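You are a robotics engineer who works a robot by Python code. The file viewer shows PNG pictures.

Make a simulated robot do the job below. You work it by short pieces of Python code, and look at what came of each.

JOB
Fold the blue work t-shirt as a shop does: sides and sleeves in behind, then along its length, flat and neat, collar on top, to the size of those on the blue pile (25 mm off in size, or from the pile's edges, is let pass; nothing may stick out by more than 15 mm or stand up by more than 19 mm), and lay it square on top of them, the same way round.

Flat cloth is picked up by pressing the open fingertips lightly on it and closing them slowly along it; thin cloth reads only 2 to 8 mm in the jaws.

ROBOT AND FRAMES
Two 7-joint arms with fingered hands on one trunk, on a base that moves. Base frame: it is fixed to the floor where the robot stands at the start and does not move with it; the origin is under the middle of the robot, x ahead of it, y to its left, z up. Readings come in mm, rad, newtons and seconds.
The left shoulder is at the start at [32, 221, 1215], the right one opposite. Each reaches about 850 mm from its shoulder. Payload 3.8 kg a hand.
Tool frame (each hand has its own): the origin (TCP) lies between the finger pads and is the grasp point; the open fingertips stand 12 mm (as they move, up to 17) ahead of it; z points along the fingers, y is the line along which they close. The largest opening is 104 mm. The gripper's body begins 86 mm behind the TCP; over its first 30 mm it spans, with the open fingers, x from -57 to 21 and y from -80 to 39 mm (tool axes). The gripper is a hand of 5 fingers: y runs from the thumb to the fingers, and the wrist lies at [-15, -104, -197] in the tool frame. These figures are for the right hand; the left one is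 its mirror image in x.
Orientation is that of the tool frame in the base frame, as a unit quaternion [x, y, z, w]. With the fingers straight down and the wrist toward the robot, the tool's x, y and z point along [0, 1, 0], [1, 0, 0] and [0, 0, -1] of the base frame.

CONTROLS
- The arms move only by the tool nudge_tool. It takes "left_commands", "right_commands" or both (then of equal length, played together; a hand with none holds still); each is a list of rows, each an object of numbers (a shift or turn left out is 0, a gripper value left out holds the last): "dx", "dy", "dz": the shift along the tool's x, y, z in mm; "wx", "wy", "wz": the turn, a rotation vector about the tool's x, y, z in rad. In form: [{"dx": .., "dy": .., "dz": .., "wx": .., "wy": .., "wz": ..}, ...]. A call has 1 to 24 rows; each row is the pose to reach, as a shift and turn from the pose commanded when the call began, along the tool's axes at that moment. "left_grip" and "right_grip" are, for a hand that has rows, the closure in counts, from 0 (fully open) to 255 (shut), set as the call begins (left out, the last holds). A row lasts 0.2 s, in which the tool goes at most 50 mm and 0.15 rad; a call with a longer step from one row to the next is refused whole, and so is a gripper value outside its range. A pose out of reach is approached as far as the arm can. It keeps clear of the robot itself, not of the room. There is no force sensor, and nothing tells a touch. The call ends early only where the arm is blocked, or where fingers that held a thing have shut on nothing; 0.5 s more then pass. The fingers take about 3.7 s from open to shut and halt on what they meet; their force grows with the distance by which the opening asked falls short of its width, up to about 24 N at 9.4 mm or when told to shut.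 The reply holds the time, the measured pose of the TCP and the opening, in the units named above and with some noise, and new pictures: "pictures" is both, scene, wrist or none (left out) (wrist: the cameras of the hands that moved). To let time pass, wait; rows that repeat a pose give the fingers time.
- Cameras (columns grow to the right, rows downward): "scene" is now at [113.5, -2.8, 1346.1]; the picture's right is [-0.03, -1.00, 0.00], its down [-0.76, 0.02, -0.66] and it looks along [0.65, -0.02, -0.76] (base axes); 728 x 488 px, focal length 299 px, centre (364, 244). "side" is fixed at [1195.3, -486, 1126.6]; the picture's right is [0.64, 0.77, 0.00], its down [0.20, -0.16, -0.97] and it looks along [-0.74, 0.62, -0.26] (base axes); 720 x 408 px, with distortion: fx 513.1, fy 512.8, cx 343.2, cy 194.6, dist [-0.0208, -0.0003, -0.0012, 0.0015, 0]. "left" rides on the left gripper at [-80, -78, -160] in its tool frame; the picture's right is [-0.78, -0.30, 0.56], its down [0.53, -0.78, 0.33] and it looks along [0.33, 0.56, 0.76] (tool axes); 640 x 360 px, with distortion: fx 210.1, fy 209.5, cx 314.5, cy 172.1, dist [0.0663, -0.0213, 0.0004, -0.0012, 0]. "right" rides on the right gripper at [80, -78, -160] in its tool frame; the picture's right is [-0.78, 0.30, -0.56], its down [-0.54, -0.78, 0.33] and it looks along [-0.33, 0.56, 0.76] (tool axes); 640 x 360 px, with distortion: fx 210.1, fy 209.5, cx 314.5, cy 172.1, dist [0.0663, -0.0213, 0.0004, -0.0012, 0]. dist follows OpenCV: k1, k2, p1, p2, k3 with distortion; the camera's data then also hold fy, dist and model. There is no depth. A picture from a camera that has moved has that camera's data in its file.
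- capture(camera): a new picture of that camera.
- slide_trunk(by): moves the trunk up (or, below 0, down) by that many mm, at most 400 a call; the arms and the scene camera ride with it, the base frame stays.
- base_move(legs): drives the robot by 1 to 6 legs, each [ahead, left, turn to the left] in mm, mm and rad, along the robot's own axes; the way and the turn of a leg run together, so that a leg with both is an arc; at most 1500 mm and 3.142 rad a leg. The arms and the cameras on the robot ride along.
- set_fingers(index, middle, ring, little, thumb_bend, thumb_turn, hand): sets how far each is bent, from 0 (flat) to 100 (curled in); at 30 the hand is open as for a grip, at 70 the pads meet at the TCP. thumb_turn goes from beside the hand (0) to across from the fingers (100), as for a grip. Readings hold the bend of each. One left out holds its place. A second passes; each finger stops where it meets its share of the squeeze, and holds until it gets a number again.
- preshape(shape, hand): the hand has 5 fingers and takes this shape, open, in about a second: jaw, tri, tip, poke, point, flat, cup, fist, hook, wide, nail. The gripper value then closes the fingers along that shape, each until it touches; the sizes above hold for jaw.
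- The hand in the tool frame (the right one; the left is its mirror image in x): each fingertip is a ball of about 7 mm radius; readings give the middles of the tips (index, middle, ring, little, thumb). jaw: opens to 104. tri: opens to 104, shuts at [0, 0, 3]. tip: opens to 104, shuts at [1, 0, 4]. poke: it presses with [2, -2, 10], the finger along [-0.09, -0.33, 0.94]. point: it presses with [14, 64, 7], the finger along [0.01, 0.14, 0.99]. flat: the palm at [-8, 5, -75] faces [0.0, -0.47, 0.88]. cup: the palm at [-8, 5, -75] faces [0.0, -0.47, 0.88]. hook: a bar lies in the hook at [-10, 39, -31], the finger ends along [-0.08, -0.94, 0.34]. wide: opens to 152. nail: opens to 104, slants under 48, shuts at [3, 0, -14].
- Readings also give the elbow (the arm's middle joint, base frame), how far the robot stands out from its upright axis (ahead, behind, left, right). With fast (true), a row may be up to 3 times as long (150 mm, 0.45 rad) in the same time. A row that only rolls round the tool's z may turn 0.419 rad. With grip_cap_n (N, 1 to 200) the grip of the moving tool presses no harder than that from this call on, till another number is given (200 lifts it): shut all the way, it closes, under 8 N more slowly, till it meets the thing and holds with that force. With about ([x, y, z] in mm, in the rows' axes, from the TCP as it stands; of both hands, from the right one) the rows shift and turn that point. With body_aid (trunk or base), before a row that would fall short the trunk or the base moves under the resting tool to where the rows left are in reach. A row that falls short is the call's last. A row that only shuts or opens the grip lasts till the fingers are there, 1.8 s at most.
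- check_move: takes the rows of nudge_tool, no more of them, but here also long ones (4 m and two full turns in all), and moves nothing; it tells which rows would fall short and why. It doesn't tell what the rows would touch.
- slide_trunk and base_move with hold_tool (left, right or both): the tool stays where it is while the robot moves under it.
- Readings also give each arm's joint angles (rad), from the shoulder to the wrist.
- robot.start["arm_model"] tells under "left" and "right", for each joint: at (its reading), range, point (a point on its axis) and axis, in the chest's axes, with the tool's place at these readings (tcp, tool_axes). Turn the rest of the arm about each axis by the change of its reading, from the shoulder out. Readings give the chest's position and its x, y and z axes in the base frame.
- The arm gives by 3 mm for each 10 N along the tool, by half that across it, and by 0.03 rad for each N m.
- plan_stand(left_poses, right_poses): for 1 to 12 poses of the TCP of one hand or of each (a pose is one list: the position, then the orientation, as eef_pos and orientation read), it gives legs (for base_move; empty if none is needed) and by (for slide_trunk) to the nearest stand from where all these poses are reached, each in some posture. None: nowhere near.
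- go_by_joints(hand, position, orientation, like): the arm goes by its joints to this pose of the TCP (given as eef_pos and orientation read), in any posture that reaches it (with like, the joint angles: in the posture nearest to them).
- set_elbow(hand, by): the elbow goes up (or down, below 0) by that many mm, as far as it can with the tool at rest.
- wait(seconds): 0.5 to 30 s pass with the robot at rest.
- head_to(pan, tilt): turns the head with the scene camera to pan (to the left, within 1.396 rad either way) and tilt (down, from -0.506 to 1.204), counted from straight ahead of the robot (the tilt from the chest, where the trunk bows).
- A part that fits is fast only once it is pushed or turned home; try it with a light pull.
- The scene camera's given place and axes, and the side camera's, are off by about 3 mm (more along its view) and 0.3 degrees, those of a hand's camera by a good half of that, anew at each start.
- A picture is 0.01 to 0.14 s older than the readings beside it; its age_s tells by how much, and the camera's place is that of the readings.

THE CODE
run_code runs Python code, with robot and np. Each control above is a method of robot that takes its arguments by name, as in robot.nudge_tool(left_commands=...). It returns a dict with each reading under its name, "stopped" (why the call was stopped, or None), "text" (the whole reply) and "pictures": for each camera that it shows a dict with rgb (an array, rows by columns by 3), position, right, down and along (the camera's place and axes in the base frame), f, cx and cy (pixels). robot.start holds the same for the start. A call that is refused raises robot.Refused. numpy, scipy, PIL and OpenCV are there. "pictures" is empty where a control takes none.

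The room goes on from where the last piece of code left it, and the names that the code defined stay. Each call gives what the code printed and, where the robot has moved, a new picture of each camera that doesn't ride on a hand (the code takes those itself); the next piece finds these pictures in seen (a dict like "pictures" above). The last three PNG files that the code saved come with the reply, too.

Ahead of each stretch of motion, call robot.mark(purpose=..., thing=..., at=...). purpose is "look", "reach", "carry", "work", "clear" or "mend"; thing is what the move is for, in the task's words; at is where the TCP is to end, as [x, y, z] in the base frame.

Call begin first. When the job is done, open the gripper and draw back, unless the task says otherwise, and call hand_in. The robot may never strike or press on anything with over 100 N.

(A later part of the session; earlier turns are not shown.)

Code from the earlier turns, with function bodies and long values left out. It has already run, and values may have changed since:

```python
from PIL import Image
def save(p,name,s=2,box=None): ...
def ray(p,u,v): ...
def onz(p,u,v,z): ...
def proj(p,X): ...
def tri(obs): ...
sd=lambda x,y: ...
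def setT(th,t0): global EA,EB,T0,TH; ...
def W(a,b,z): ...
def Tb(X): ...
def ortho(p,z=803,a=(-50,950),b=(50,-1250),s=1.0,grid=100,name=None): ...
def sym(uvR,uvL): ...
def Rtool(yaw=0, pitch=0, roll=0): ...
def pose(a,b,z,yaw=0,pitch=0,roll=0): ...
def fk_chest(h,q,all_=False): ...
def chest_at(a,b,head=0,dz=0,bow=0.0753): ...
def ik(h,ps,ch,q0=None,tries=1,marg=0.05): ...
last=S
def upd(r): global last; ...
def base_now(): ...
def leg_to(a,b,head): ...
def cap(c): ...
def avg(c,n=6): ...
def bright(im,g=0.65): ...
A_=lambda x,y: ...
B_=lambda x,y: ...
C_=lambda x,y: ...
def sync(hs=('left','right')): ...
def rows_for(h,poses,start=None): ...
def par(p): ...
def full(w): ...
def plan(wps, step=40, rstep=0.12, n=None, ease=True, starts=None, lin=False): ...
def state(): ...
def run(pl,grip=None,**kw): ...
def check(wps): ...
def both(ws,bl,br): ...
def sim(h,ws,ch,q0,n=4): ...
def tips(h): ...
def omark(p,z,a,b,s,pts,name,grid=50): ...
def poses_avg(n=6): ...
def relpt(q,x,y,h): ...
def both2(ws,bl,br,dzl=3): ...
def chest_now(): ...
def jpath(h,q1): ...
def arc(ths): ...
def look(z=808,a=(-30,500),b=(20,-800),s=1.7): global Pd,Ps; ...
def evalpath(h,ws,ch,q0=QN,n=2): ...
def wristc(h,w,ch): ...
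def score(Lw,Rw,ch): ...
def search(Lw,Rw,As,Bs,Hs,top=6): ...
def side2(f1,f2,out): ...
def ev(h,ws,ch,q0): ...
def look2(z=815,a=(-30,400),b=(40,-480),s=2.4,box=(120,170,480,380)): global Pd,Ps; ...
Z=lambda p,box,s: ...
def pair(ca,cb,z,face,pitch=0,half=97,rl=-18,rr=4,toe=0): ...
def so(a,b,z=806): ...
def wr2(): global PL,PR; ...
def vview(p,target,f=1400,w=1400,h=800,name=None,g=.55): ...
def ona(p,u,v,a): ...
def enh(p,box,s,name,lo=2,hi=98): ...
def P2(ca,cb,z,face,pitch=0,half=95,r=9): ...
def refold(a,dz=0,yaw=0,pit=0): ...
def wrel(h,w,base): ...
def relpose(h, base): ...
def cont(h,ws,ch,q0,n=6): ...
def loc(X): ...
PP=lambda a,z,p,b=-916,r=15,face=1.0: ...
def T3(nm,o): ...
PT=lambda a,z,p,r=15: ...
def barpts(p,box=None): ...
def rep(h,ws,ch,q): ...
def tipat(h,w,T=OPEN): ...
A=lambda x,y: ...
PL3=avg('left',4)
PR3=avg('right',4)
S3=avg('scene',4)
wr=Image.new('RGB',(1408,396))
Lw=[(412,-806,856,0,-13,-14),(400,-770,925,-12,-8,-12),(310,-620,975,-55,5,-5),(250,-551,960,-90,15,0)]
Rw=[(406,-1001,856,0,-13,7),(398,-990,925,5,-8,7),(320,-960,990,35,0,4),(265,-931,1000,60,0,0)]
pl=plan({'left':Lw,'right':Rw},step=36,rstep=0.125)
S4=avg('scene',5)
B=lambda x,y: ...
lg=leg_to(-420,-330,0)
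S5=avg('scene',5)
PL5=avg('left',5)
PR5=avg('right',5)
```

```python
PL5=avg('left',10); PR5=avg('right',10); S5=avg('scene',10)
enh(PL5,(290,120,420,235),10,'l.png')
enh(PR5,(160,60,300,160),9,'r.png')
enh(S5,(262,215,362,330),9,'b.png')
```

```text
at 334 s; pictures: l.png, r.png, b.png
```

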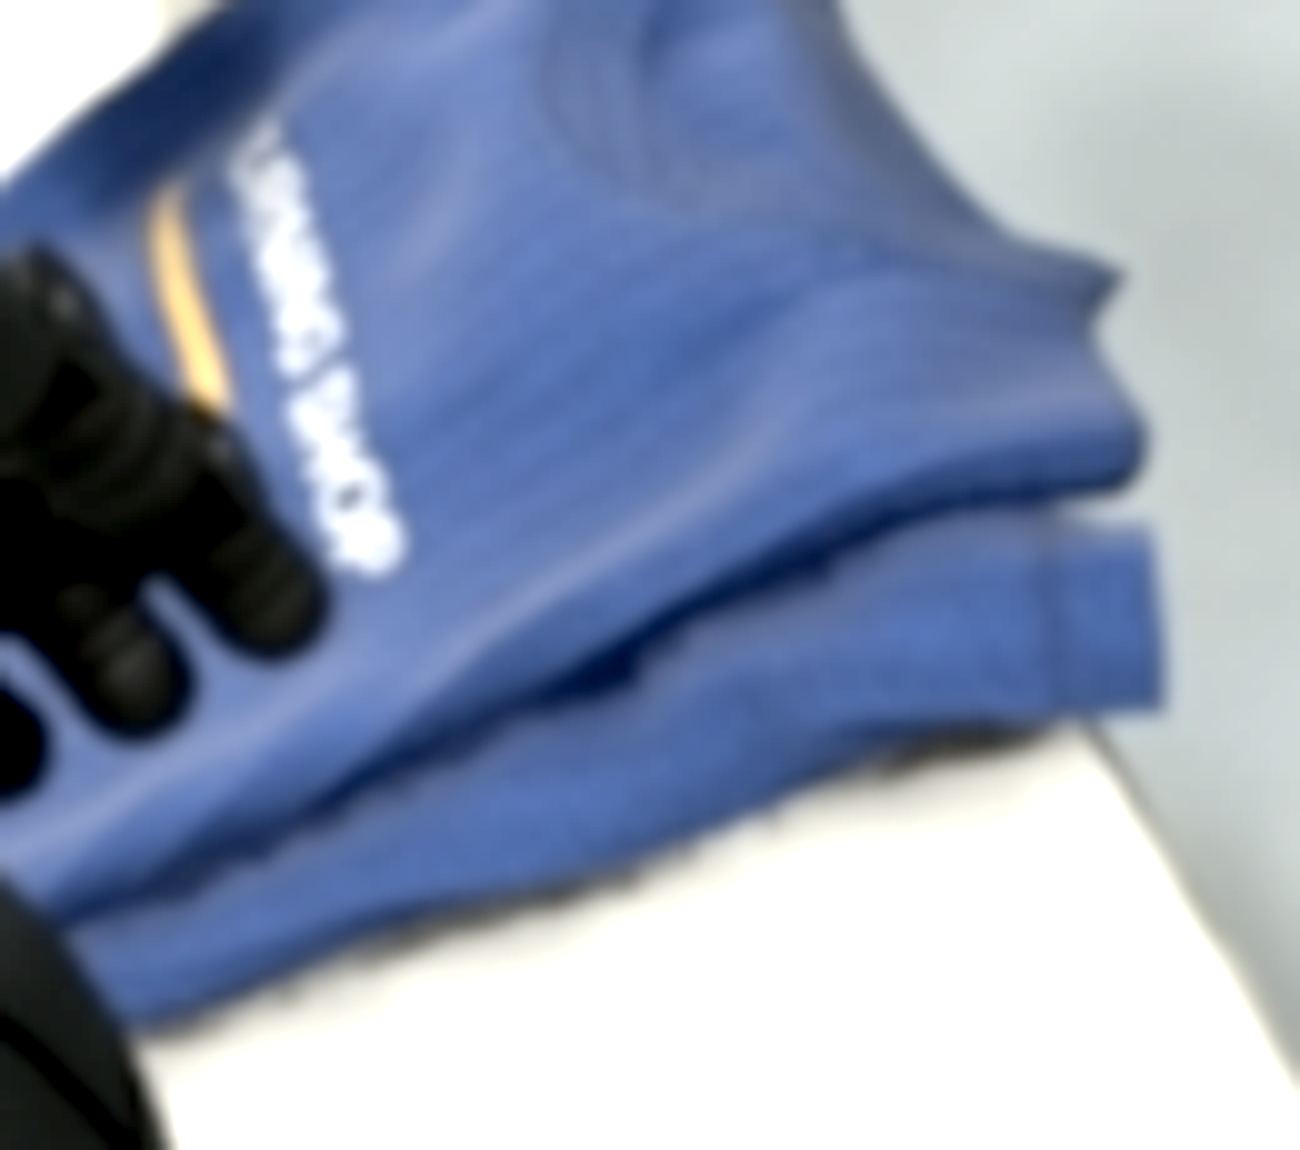

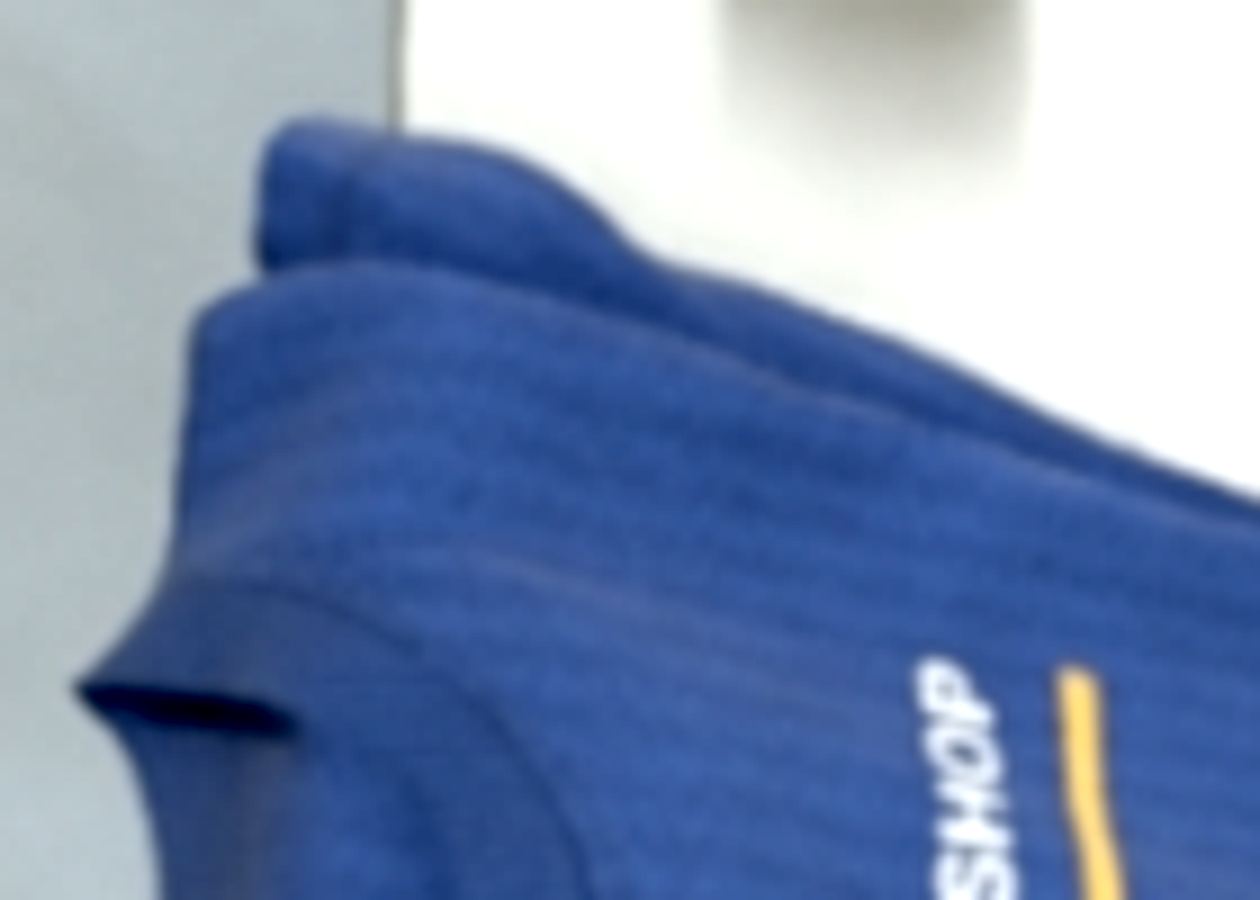

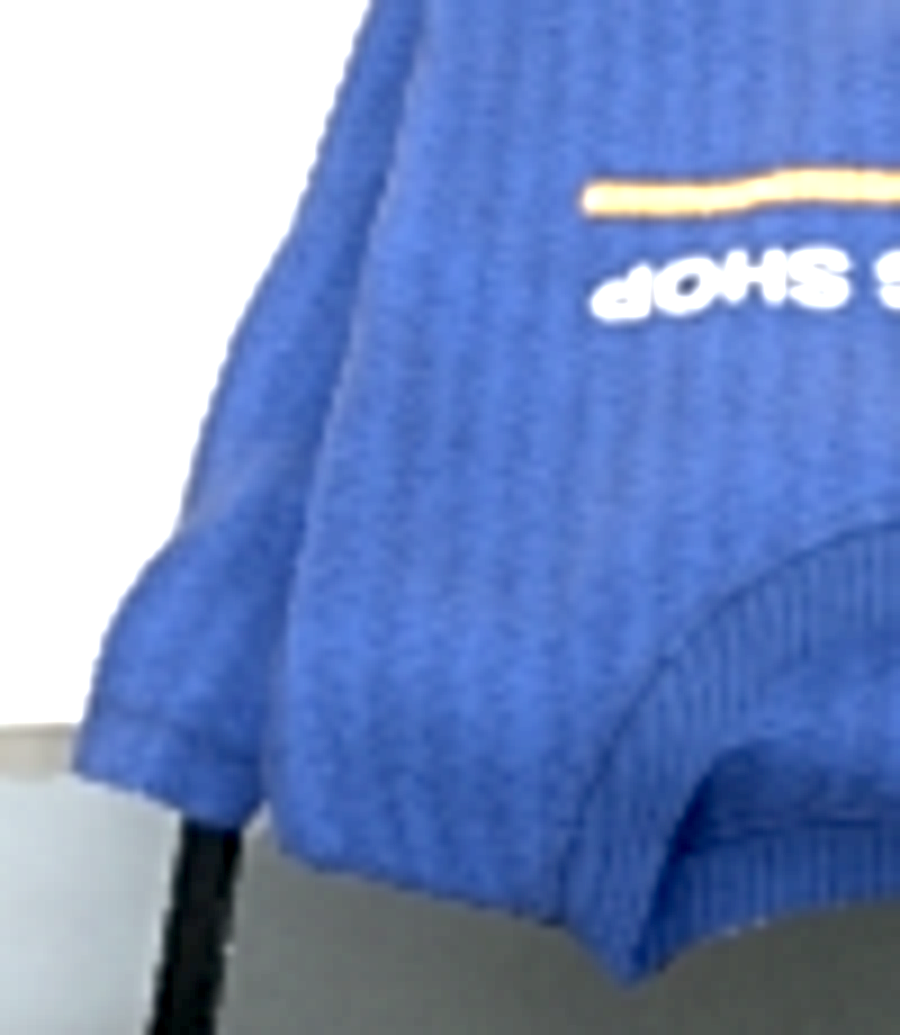

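```python
Ls=lambda x,y:(PL5,290+x/10-0.5,120+y/10-0.5); Rs=lambda x,y:(PR5,160+x/9-0.5,60+y/9-0.5); Ss=lambda x,y:(S5,262+x/9-0.5,215+y/9-0.5)
T3('neck tip',[Ls(1127,272),Rs(73,688),Ss(632,987)])
T3('neck tip LR',[Ls(1127,272),Rs(73,688)])
T3('hem loop',[Ls(1163,712),Ss(75,770)])
T3('flap corner',[Ls(1150,525),Ss(228,830)])
T3('flap corner LR',[Ls(1150,525),Rs(262,268)])
T3('shoulder',[Ls(1138,465),Rs(195,325),Ss(285,852)])
T3('P',[Ls(375,572),Rs(935,660),Ss(592,305)])
# tangent lines of the two edges: (b,z) slopes of the sight rays in planes a=const
def ray_at(o,a):
    X=Tb(ona(o[0],o[1],o[2],a)); return X
def curve_hits(p,pts,f,z):
    return np.array([Tb(onz(*f(*q),z)) for q in pts])
for z in (815,825,835):
    print('z',z)
    print(' scene top edge',np.round(curve_hits(S5,[(272,780),(283,650),(303,520),(335,400),(375,250),(415,80)],Ss,z-4)[:,:2]).tolist())
    print(' right top silhouette',np.round(curve_hits(PR5,[(270,275),(380,260),(500,282),(650,330),(800,388),(1000,450),(1200,520)],Rs,z+3)[:,:2]).tolist())
    print(' left under edge',np.round(curve_hits(PL5,[(1080,495),(950,505),(820,548),(630,635),(500,705),(330,790),(100,905)],Ls,z-3)[:,:2]).tolist())
for z in (806,812,820):
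    print('z',z)
    print(' scene hem edge',np.round(curve_hits(S5,[(75,770),(95,660),(150,570),(185,510),(240,330),(300,215),(365,20)],Ss,z-4)[:,:2]).tolist())
    print(' right hem silhouette',np.round(curve_hits(PR5,[(310,120),(400,135),(520,155),(640,250),(760,290),(920,350),(1100,437),(1250,495)],Rs,z+3)[:,:2]).tolist())
    print(' left hem edge',np.round(curve_hits(PL5,[(1160,712),(1050,716),(880,735),(760,797),(600,865),(400,920),(150,1025)],Ls,z)[:,:2]).tolist())
```

```text
neck tip [ -49.4 -278.3  766.9] [[-3.1, 1.1], [-2.4, -0.7], [-0.4, 1.5]]
neck tip LR [ -50.7 -277.9  765.3] [[-2.2, 1.3], [-3.4, -0.6]]
hem loop [ -14.5 -160.7  803.3] [[-3.0, -0.1], [-1.0, 2.0]]
flap corner [ -28.5 -194.6  801.3] [[-2.7, 0.0], [-1.0, 2.0]]
flap corner LR [ -27.1 -196.5  795.7] [[-2.8, 1.4], [-3.3, -0.9]]
shoulder [ -32.1 -209.6  795.7] [[-2.3, 0.8], [0.3, -1.9], [1.0, 2.5]]
P [  99.  -268.8  818.5] [[-1.1, 0.2], [-0.3, -0.3], [0.2, 0.9]]
z 815
 scene top edge [[-18.0, -206.0], [13.0, -205.0], [47.0, -205.0], [81.0, -209.0], [126.0, -214.0], [183.0, -218.0]]
 right top silhouette [[-22.0, -215.0], [-5.0, -205.0], [15.0, -202.0], [43.0, -204.0], [74.0, -208.0], [119.0, -210.0], [171.0, -215.0]]
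 left under edge [[-26.0, -196.0], [-8.0, -208.0], [15.0, -215.0], [53.0, -221.0], [82.0, -223.0], [122.0, -228.0], [181.0, -235.0]]
z 825
 scene top edge [[-24.0, -209.0], [7.0, -207.0], [40.0, -208.0], [73.0, -211.0], [118.0, -216.0], [173.0, -221.0]]
 right top silhouette [[-23.0, -223.0], [-6.0, -213.0], [14.0, -211.0], [41.0, -212.0], [70.0, -216.0], [114.0, -218.0], [165.0, -223.0]]
 left under edge [[-26.0, -187.0], [-9.0, -199.0], [13.0, -206.0], [50.0, -212.0], [78.0, -214.0], [116.0, -218.0], [174.0, -225.0]]
z 835
 scene top edge [[-29.0, -211.0], [1.0, -210.0], [34.0, -210.0], [66.0, -214.0], [109.0, -218.0], [164.0, -223.0]]
 right top silhouette [[-24.0, -231.0], [-8.0, -221.0], [12.0, -219.0], [38.0, -220.0], [67.0, -224.0], [110.0, -226.0], [158.0, -231.0]]
 left under edge [[-26.0, -179.0], [-9.0, -190.0], [12.0, -197.0], [47.0, -203.0], [74.0, -205.0], [111.0, -209.0], [166.0, -216.0]]
z 806
 scene hem edge [[-10.0, -162.0], [18.0, -161.0], [41.0, -170.0], [57.0, -176.0], [109.0, -181.0], [146.0, -192.0], [214.0, -201.0]]
 right hem silhouette [[-16.0, -169.0], [-1.0, -166.0], [21.0, -161.0], [44.0, -177.0], [69.0, -178.0], [106.0, -181.0], [151.0, -191.0], [193.0, -196.0]]
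 left hem edge [[-18.0, -156.0], [-4.0, -165.0], [21.0, -178.0], [44.0, -179.0], [75.0, -184.0], [117.0, -196.0], [177.0, -205.0]]
z 812
 scene hem edge [[-13.0, -164.0], [14.0, -163.0], [37.0, -172.0], [53.0, -177.0], [104.0, -183.0], [140.0, -193.0], [208.0, -203.0]]
 right hem silhouette [[-17.0, -175.0], [-2.0, -172.0], [20.0, -167.0], [43.0, -182.0], [67.0, -183.0], [103.0, -186.0], [147.0, -196.0], [189.0, -201.0]]
 left hem edge [[-18.0, -152.0], [-4.0, -161.0], [20.0, -174.0], [42.0, -175.0], [73.0, -179.0], [113.0, -191.0], [172.0, -200.0]]
z 820
 scene hem edge [[-17.0, -166.0], [9.0, -166.0], [32.0, -174.0], [47.0, -180.0], [98.0, -186.0], [133.0, -196.0], [200.0, -205.0]]
 right hem silhouette [[-18.0, -182.0], [-3.0, -179.0], [18.0, -174.0], [41.0, -189.0], [65.0, -190.0], [100.0, -193.0], [143.0, -203.0], [183.0, -208.0]]
 left hem edge [[-18.0, -147.0], [-5.0, -155.0], [19.0, -168.0], [40.0, -169.0], [70.0, -173.0], [109.0, -184.0], [167.0, -193.0]]
at 334 s; pictures: none, as the robot has not moved
```

```python
Rw=[(35,-290,915,84,-4,0),(25,-226,868,90,-8,0),(25,-222,846,90,-8,0)]
check({'right':Rw+[(25,-222,829,90,-8,0),(72,-332,929,90,20,0)]})
robot.mark(purpose='mend',thing='left side flap of the blue work t-shirt',at=list(map(float,W(25,-222,829))))
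pl=plan({'right':Rw},step=32); print(len(pl['right']))
run(pl,grip=165)
state(); print(np.round(tips('right')).tolist())
PL6=avg('left',8); PR6=avg('right',8); S6=avg('scene',6)
enh(PL6,(290,120,420,235),9,'l.png')
enh(PR6,(200,100,400,300),5,'r.png')
enh(S6,(262,215,362,330),8,'b.png')
```

```text
every row is in reach
right fingertips at the last pose, as now bent (base frame): [[523.0, -141.0, 938.0], [539.0, -135.0, 938.0], [554.0, -132.0, 941.0], [569.0, -129.0, 953.0], [549.0, -202.0, 915.0]]
12
left meas [ 45.7 -74.3 960.9 -90.1  15.1  -0.1] cmd [ 45.7 -75.2 960.9 -90.1  15.1  -0.1] gap 55.0 q [ 0.91  1.11 -0.74  1.55  2.13 -1.41 -1.3 ] elbow [-261.  145. 1098.]
right meas [  24.4 -221.7  846.5   90.1   -7.8    0.1] cmd [  25. -222.  846.   90.   -8.    0.] gap 36.3 q [ 1.2   0.22 -1.35  1.43  1.32 -1.15 -0.47] elbow [-120. -587. 1058.]
base [-419.4 -326.6    0.3] chest z 1189.0 clock 337.0
[[19.0, -198.0, 839.0], [35.0, -198.0, 839.0], [51.0, -195.0, 842.0], [66.0, -193.0, 855.0], [24.0, -248.0, 847.0]]
at 337 s; pictures: scene, side, l.png, r.png, b.png
```

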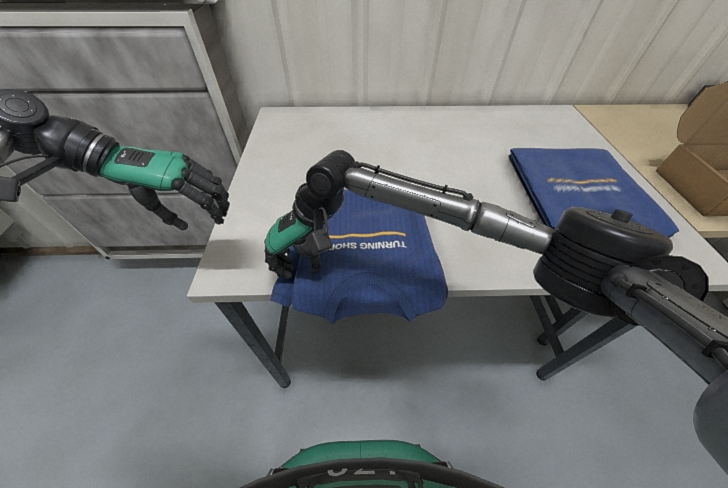

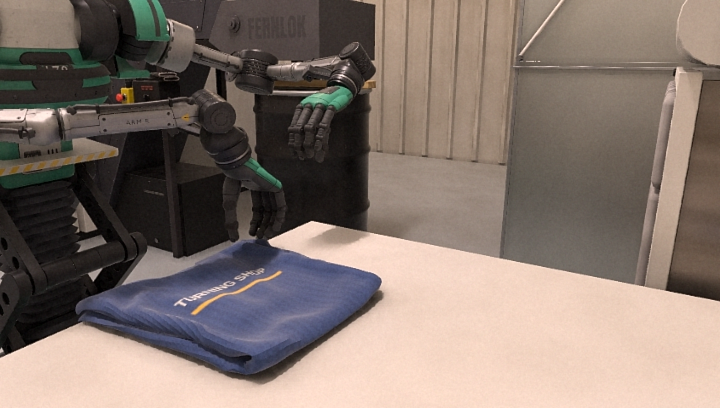

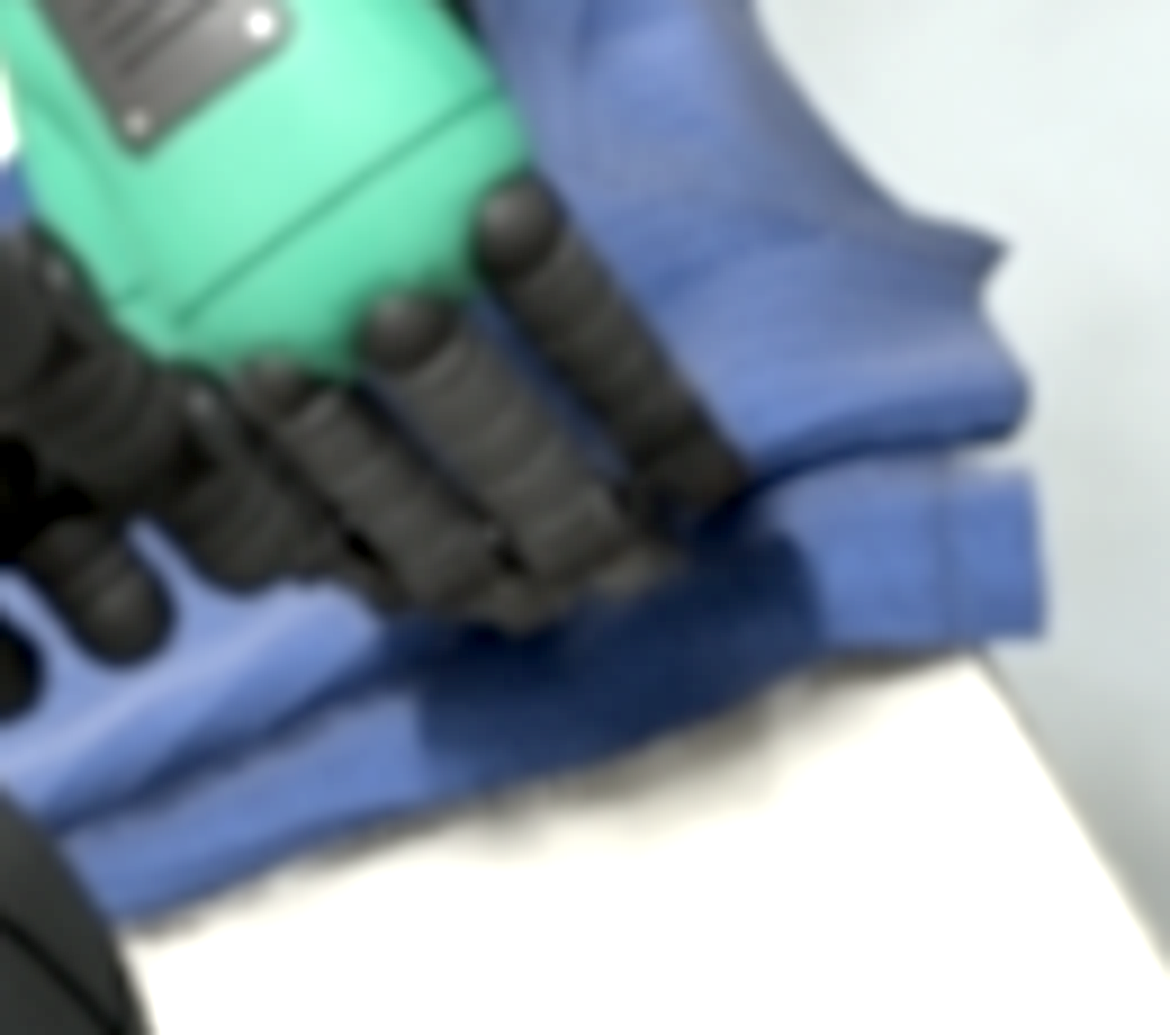

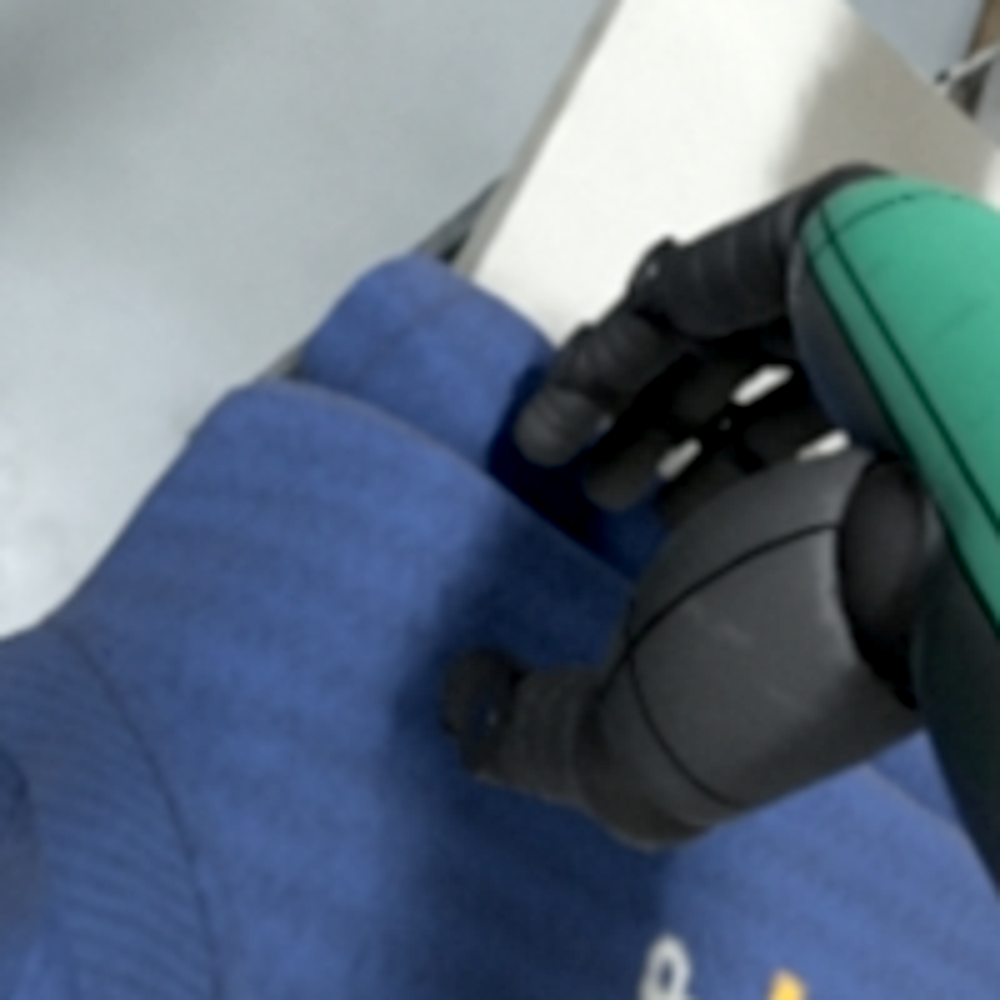

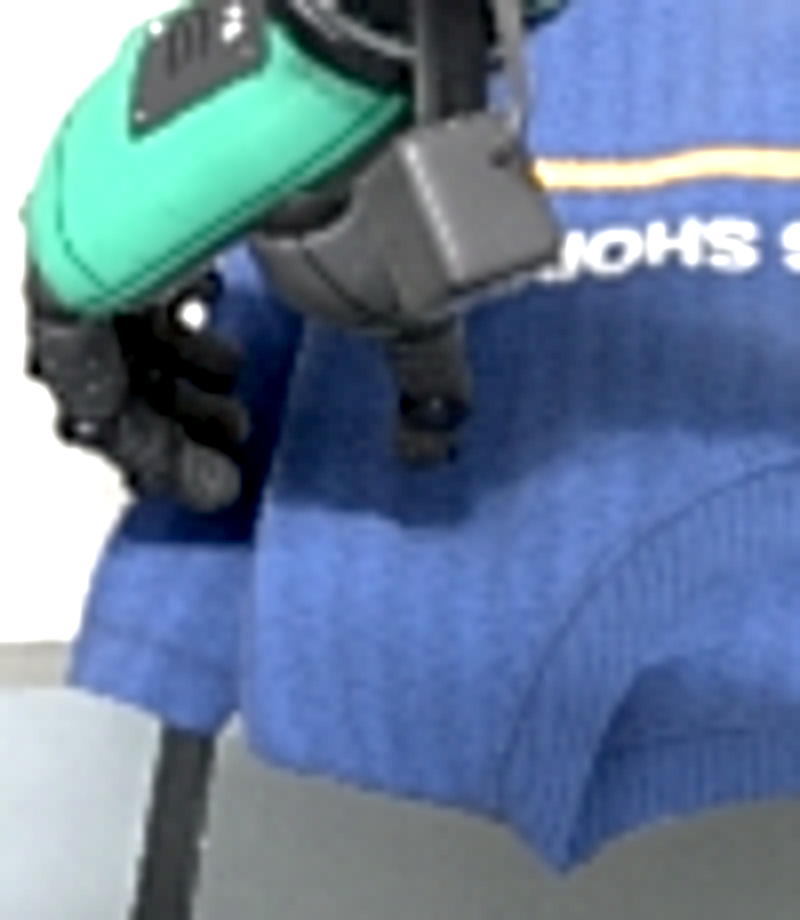

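```python
R6=lambda x,y:(PR6,200+x/5-0.5,100+y/5-0.5); S6s=lambda x,y:(S6,262+x/8-0.5,215+y/8-0.5)
print(np.round(Tb(PR6['position'])),np.round(Tb(PR5['position'])))
for z in (815,820,825,830,835):
    print(z,'near',np.round(curve_hits(PR6,[(330,390),(400,422),(490,470),(560,527),(630,580),(900,792)],R6,z)[:,:2]).tolist())
    print(z,'far ',np.round(curve_hits(PR5,[(380,260),(440,266),(500,282),(650,330),(800,388),(1000,450)],Rs,z)[:,:2]).tolist())
for nm,k in (('index',0),('middle',1),('thumb',4)):
    t=tips('right')[k]; X=W(*t)
    print(nm,'right cam',(np.array(proj(PR6,X))-[200,100]+0.5)*5,'scene',(np.array(proj(S6,X))-[262,215]+0.5)*8,'left',(np.array(proj(PL6,X))-[290,120]+0.5)*9)
```

```text
[ -54. -277. 1015.] [ -47. -483. 1158.]
815 near [[-19.0, -206.0], [-4.0, -204.0], [19.0, -203.0], [39.0, -205.0], [60.0, -207.0], [152.0, -217.0]]
815 far  [[-5.0, -203.0], [5.0, -200.0], [16.0, -200.0], [44.0, -201.0], [75.0, -206.0], [121.0, -208.0]]
820 near [[-20.0, -208.0], [-5.0, -206.0], [17.0, -205.0], [37.0, -207.0], [57.0, -209.0], [146.0, -218.0]]
820 far  [[-5.0, -207.0], [5.0, -204.0], [15.0, -204.0], [43.0, -206.0], [73.0, -210.0], [118.0, -212.0]]
825 near [[-21.0, -210.0], [-6.0, -208.0], [15.0, -206.0], [34.0, -209.0], [54.0, -211.0], [141.0, -220.0]]
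825 far  [[-6.0, -211.0], [4.0, -208.0], [14.0, -208.0], [41.0, -210.0], [71.0, -214.0], [116.0, -216.0]]
830 near [[-22.0, -211.0], [-7.0, -210.0], [13.0, -208.0], [32.0, -211.0], [51.0, -212.0], [136.0, -221.0]]
830 far  [[-7.0, -215.0], [3.0, -213.0], [13.0, -212.0], [40.0, -214.0], [70.0, -218.0], [113.0, -220.0]]
835 near [[-23.0, -213.0], [-9.0, -211.0], [11.0, -210.0], [30.0, -212.0], [49.0, -214.0], [131.0, -223.0]]
835 far  [[-7.0, -219.0], [2.0, -217.0], [12.0, -216.0], [39.0, -218.0], [68.0, -222.0], [111.0, -224.0]]
index right cam [[555.04098919 430.80907317]] scene [[204.95404432 494.50319725]] left [[682.00896023 489.18502542]]
middle right cam [[619.74664112 473.74823052]] scene [[214.29471867 436.2958728 ]] left [[604.56678229 538.00696956]]
thumb right cam [[491.81379585 691.35136064]] scene [[416.62217513 449.74569297]] left [[557.52303155 315.10428276]]
at 337 s; pictures: none, as the robot has not moved
```

```python
pl=plan({'right':[(25,-217,838,90,-8,0),(25,-217,828.5,90,-8,0)]},step=6); print(len(pl['right']))
run(pl)
print(np.round(tips('right')).tolist(), last['right_bend'])
pl=plan({'right':[(25,-220,827.5,90,-6,0)]},n=8,ease=False)
run(pl,grip=255)
state(); print(np.round(tips('right')).tolist(), last['right_bend'])
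PL6=avg('left',6); PR6=avg('right',6); S6=avg('scene',6)
enh(PL6,(290,120,420,235),9,'l.png')
enh(PR6,(200,100,400,300),5,'r.png')
enh(S6,(262,215,362,330),8,'b.png')
```

```text
6
[[20.0, -193.0, 821.0], [36.0, -193.0, 821.0], [52.0, -191.0, 824.0], [67.0, -189.0, 837.0], [25.0, -244.0, 829.0]] [56.0, 56.0, 56.0, 56.0, 56.0, 100.0]
left meas [ 45.7 -74.3 960.9 -90.1  15.1  -0.1] cmd [ 45.7 -75.2 960.9 -90.1  15.1  -0.1] gap 55.0 q [ 0.91  1.11 -0.74  1.55  2.13 -1.41 -1.3 ] elbow [-261.  145. 1098.]
right meas [  24.6 -220.   827.8   90.2   -6.3   -0. ] cmd [  25.  -220.   827.5   90.    -6.     0. ] gap 0.0 q [ 1.16  0.23 -1.35  1.41  1.31 -1.1  -0.51] elbow [-126. -587. 1048.]
base [-419.4 -326.6    0.3] chest z 1189.0 clock 340.6
[[19.0, -217.0, 823.0], [35.0, -219.0, 822.0], [51.0, -221.0, 828.0], [68.0, -217.0, 839.0], [24.0, -232.0, 824.0]] [69.0, 71.0, 72.0, 72.0, 70.0, 100.0]
at 342 s; pictures: scene, side, l.png, r.png, b.png
```

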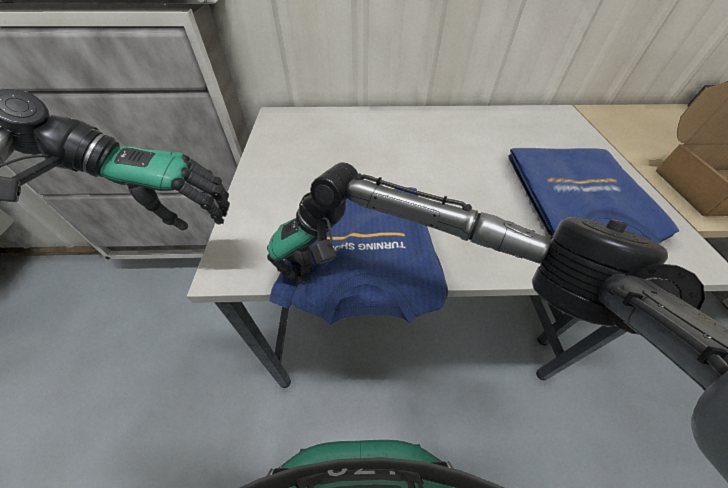

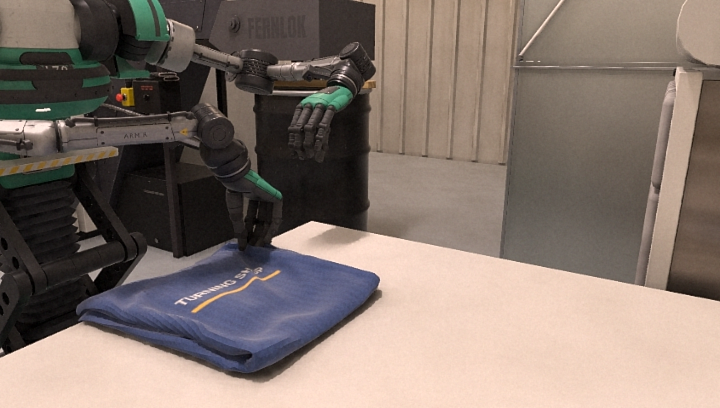

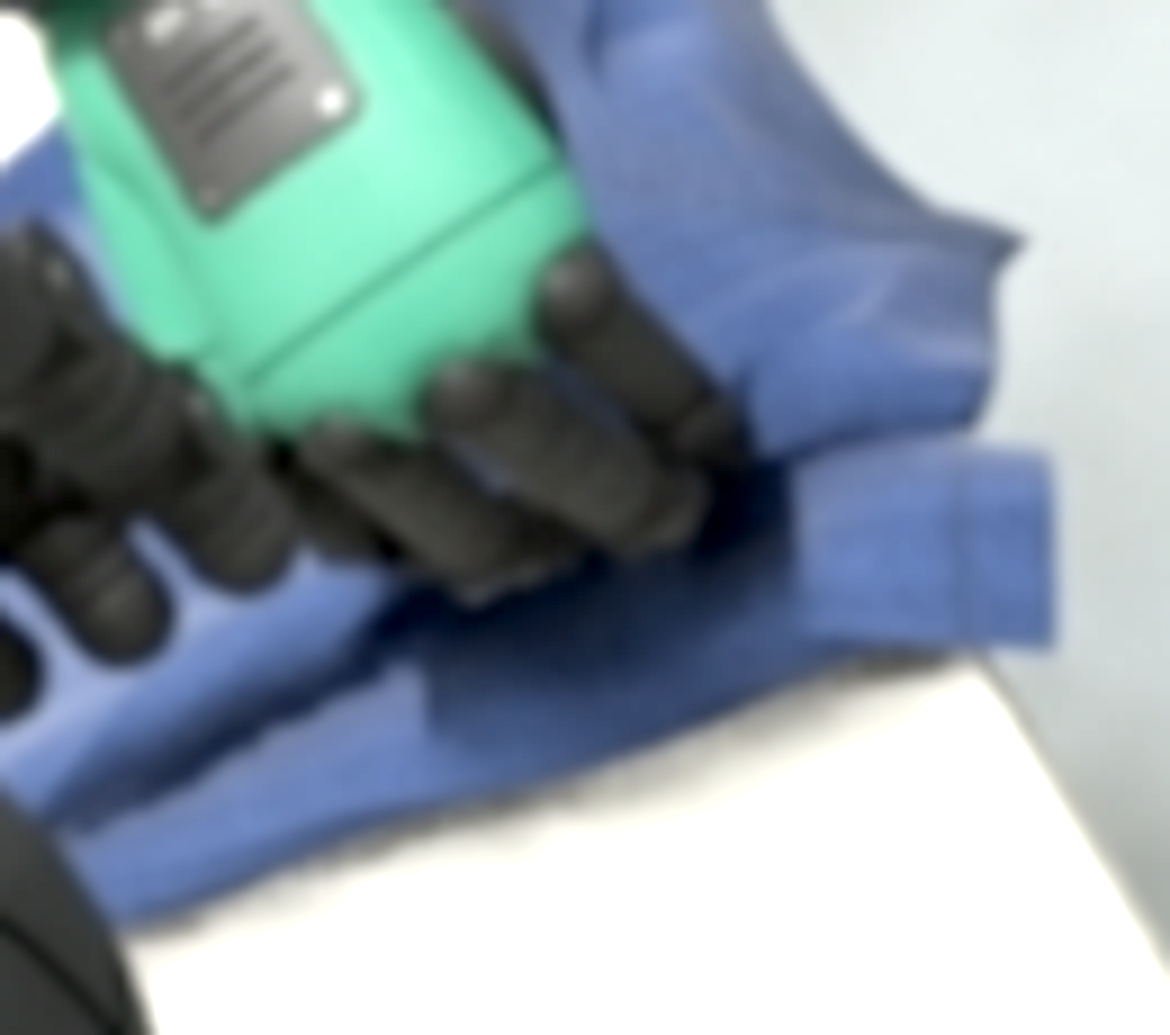

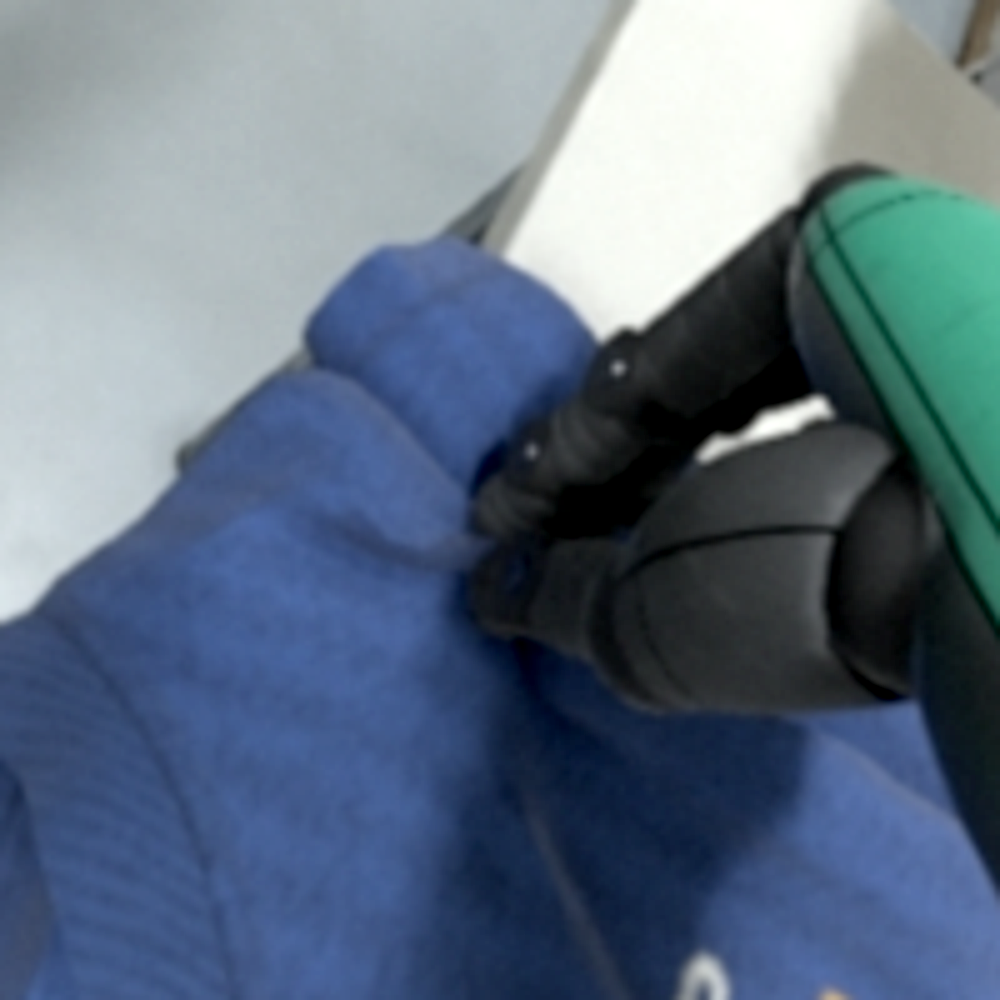

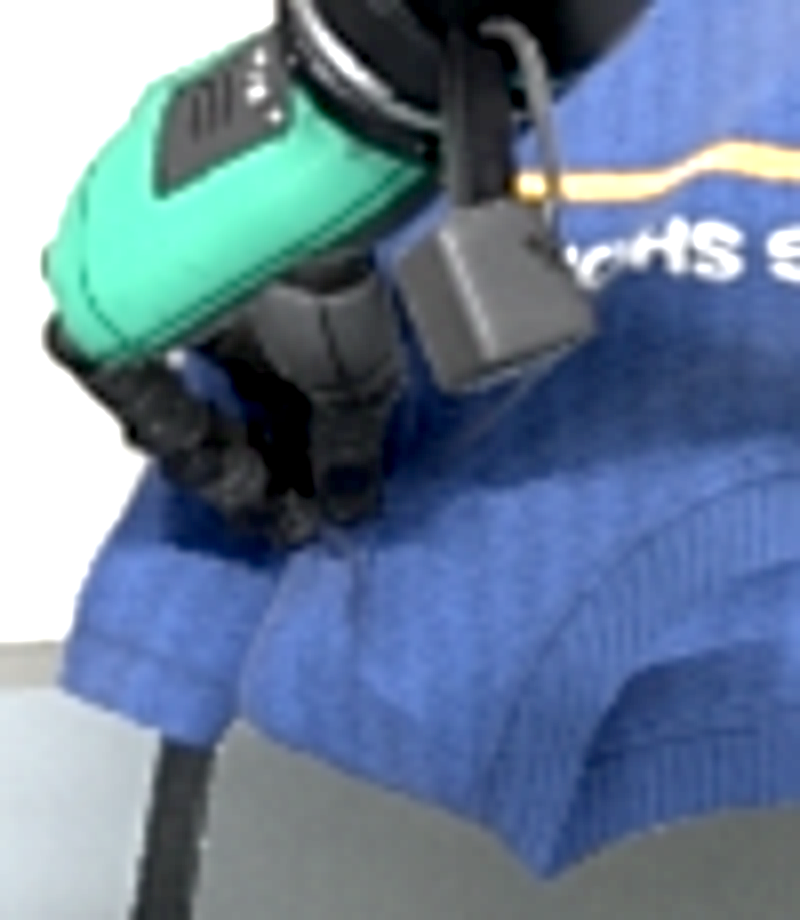

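```python
robot.mark(purpose='mend',thing='left side flap of the blue work t-shirt',at=list(map(float,W(72,-332,929))))
pl=plan({'right':[(27,-226,845,90,-3,0),(34,-246,872,90,3,0)]},step=11); print(len(pl['right']))
run(pl)
state()
PL6=avg('left',6); PR6=avg('right',6); S6=avg('scene',6)
enh(PL6,(290,100,440,235),8,'l.png')
enh(PR6,(200,100,400,300),5,'r.png')
enh(S6,(262,215,362,330),8,'b.png')
```

```text
7
left meas [ 45.7 -74.3 960.9 -90.1  15.1  -0.1] cmd [ 45.7 -75.2 960.9 -90.1  15.1  -0.1] gap 55.0 q [ 0.91  1.11 -0.74  1.55  2.13 -1.41 -1.3 ] elbow [-261.  145. 1099.]
right meas [  34.  -245.9  872.2   90.1    2.6   -0.2] cmd [  34. -246.  872.   90.    3.    0.] gap 0.0 q [ 1.14  0.39 -1.24  1.55  1.44 -1.06 -0.6 ] elbow [-134. -634. 1051.]
base [-419.4 -326.6    0.3] chest z 1189.2 clock 343.4
at 344 s; pictures: scene, side, l.png, r.png, b.png
```

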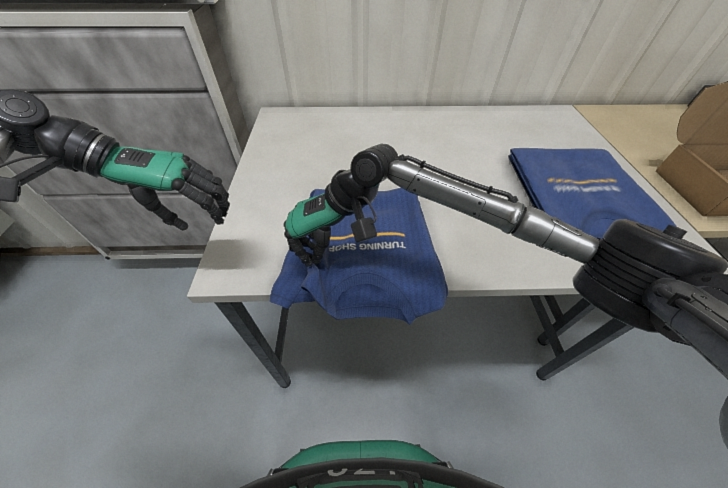

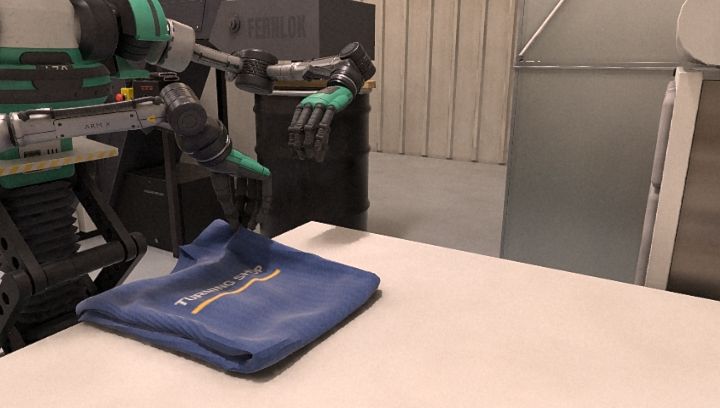

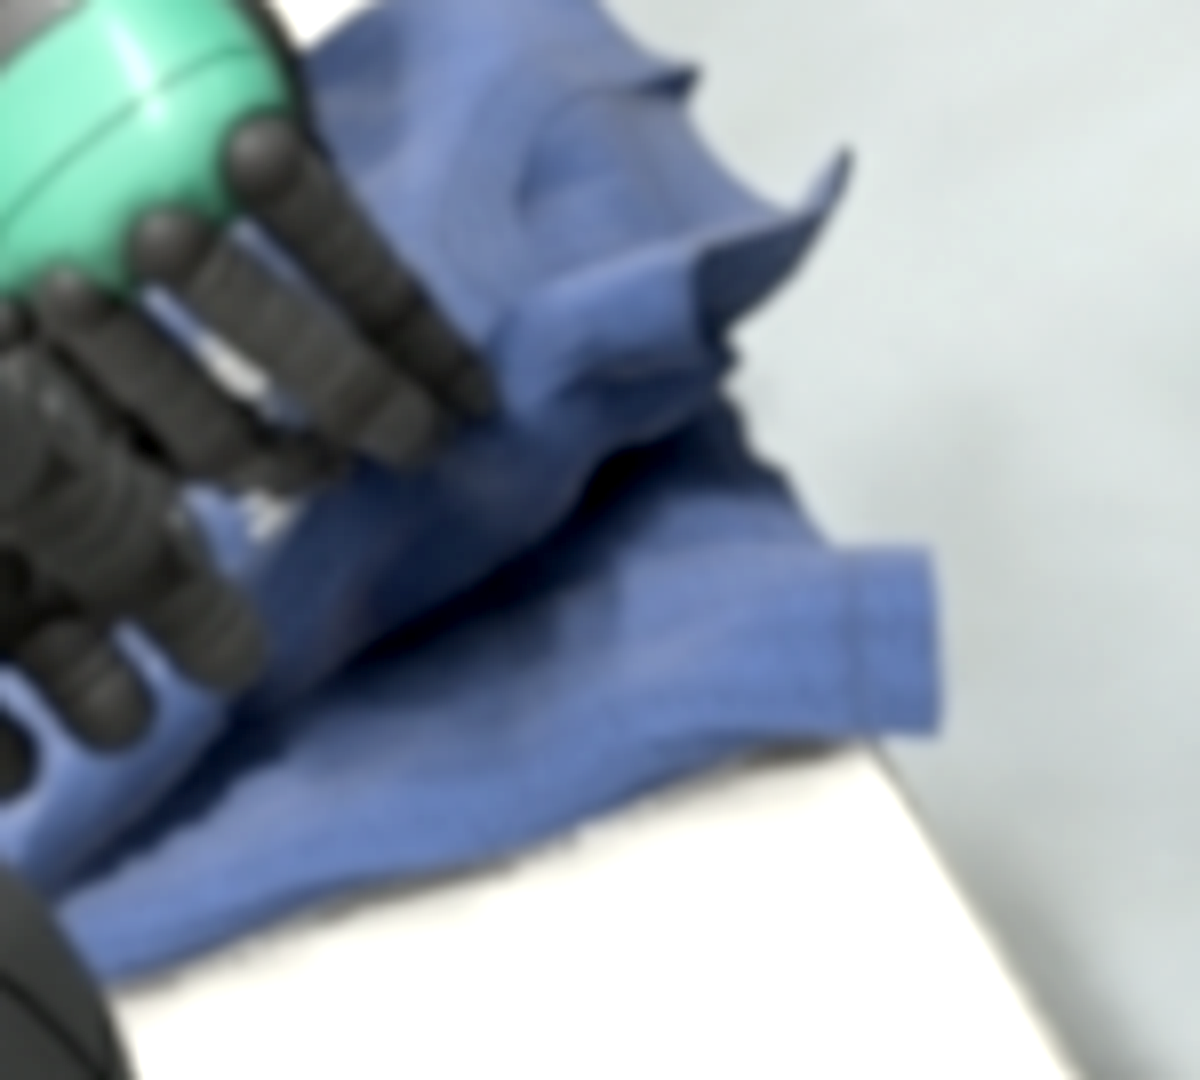

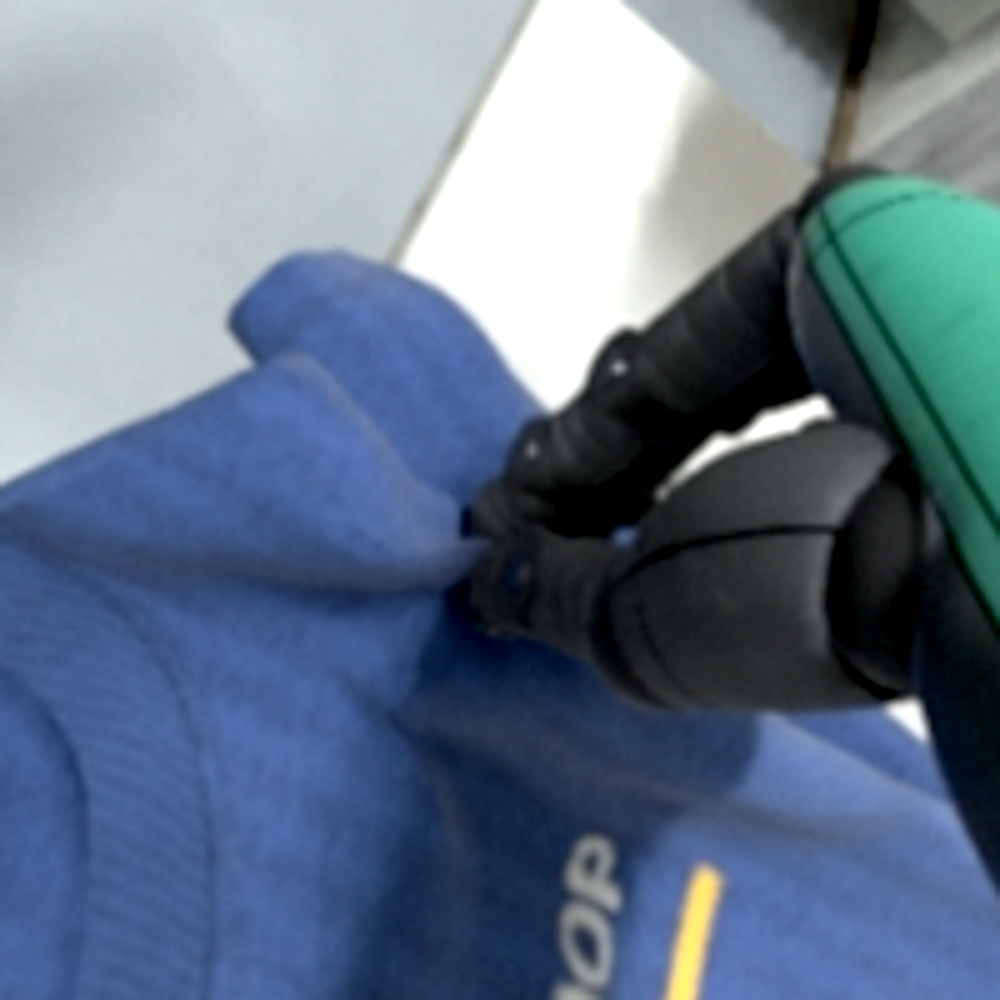

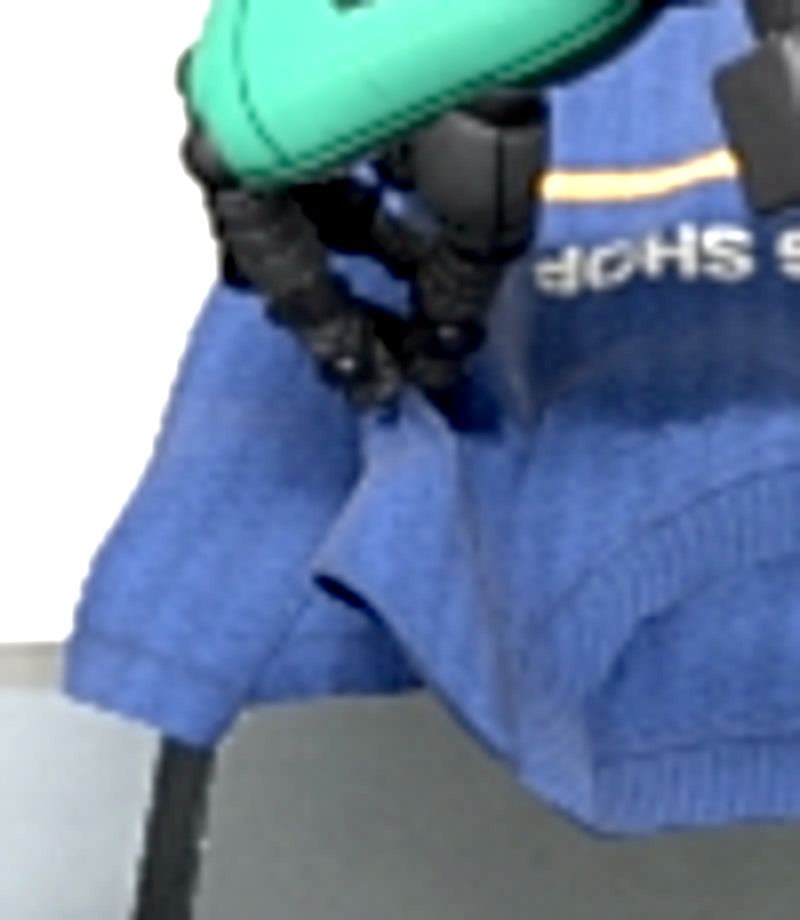

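```python
pl=plan({'right':[(50,-285,903,90,11,0),(70,-328,928,90,20,0)],'left':[(38,-100,930,-90,12,0),(30,-130,895,-90,8,0)]},step=14); print(len(pl['right']))
run(pl,grip={'left':170,'right':255})
state()
PL7=avg('left',8); PR7=avg('right',6); S7=avg('scene',8)
enh(PL7,(270,80,470,260),6,'l.png')
enh(PR7,(150,60,400,300),4,'r.png')
enh(S7,(262,200,392,330),8,'b.png')
```

```text
10
left meas [  29.8 -129.3  894.8  -90.     8.1   -0.1] cmd [  30. -130.  895.  -90.    8.    0.] gap 35.1 q [ 0.85  1.05 -0.84  1.7   1.91 -1.25 -1.18] elbow [-256.  135. 1078.]
right meas [  69.5 -328.5  928.7   90.1   19.7   -0.1] cmd [  70. -328.  928.   90.   20.    0.] gap 0.0 q [ 1.02  0.62 -0.99  1.57  1.82 -1.06 -0.97] elbow [-171. -698. 1046.]
base [-419.5 -326.5    0.3] chest z 1189.4 clock 346.3
at 347 s; pictures: scene, side, l.png, r.png, b.png
```

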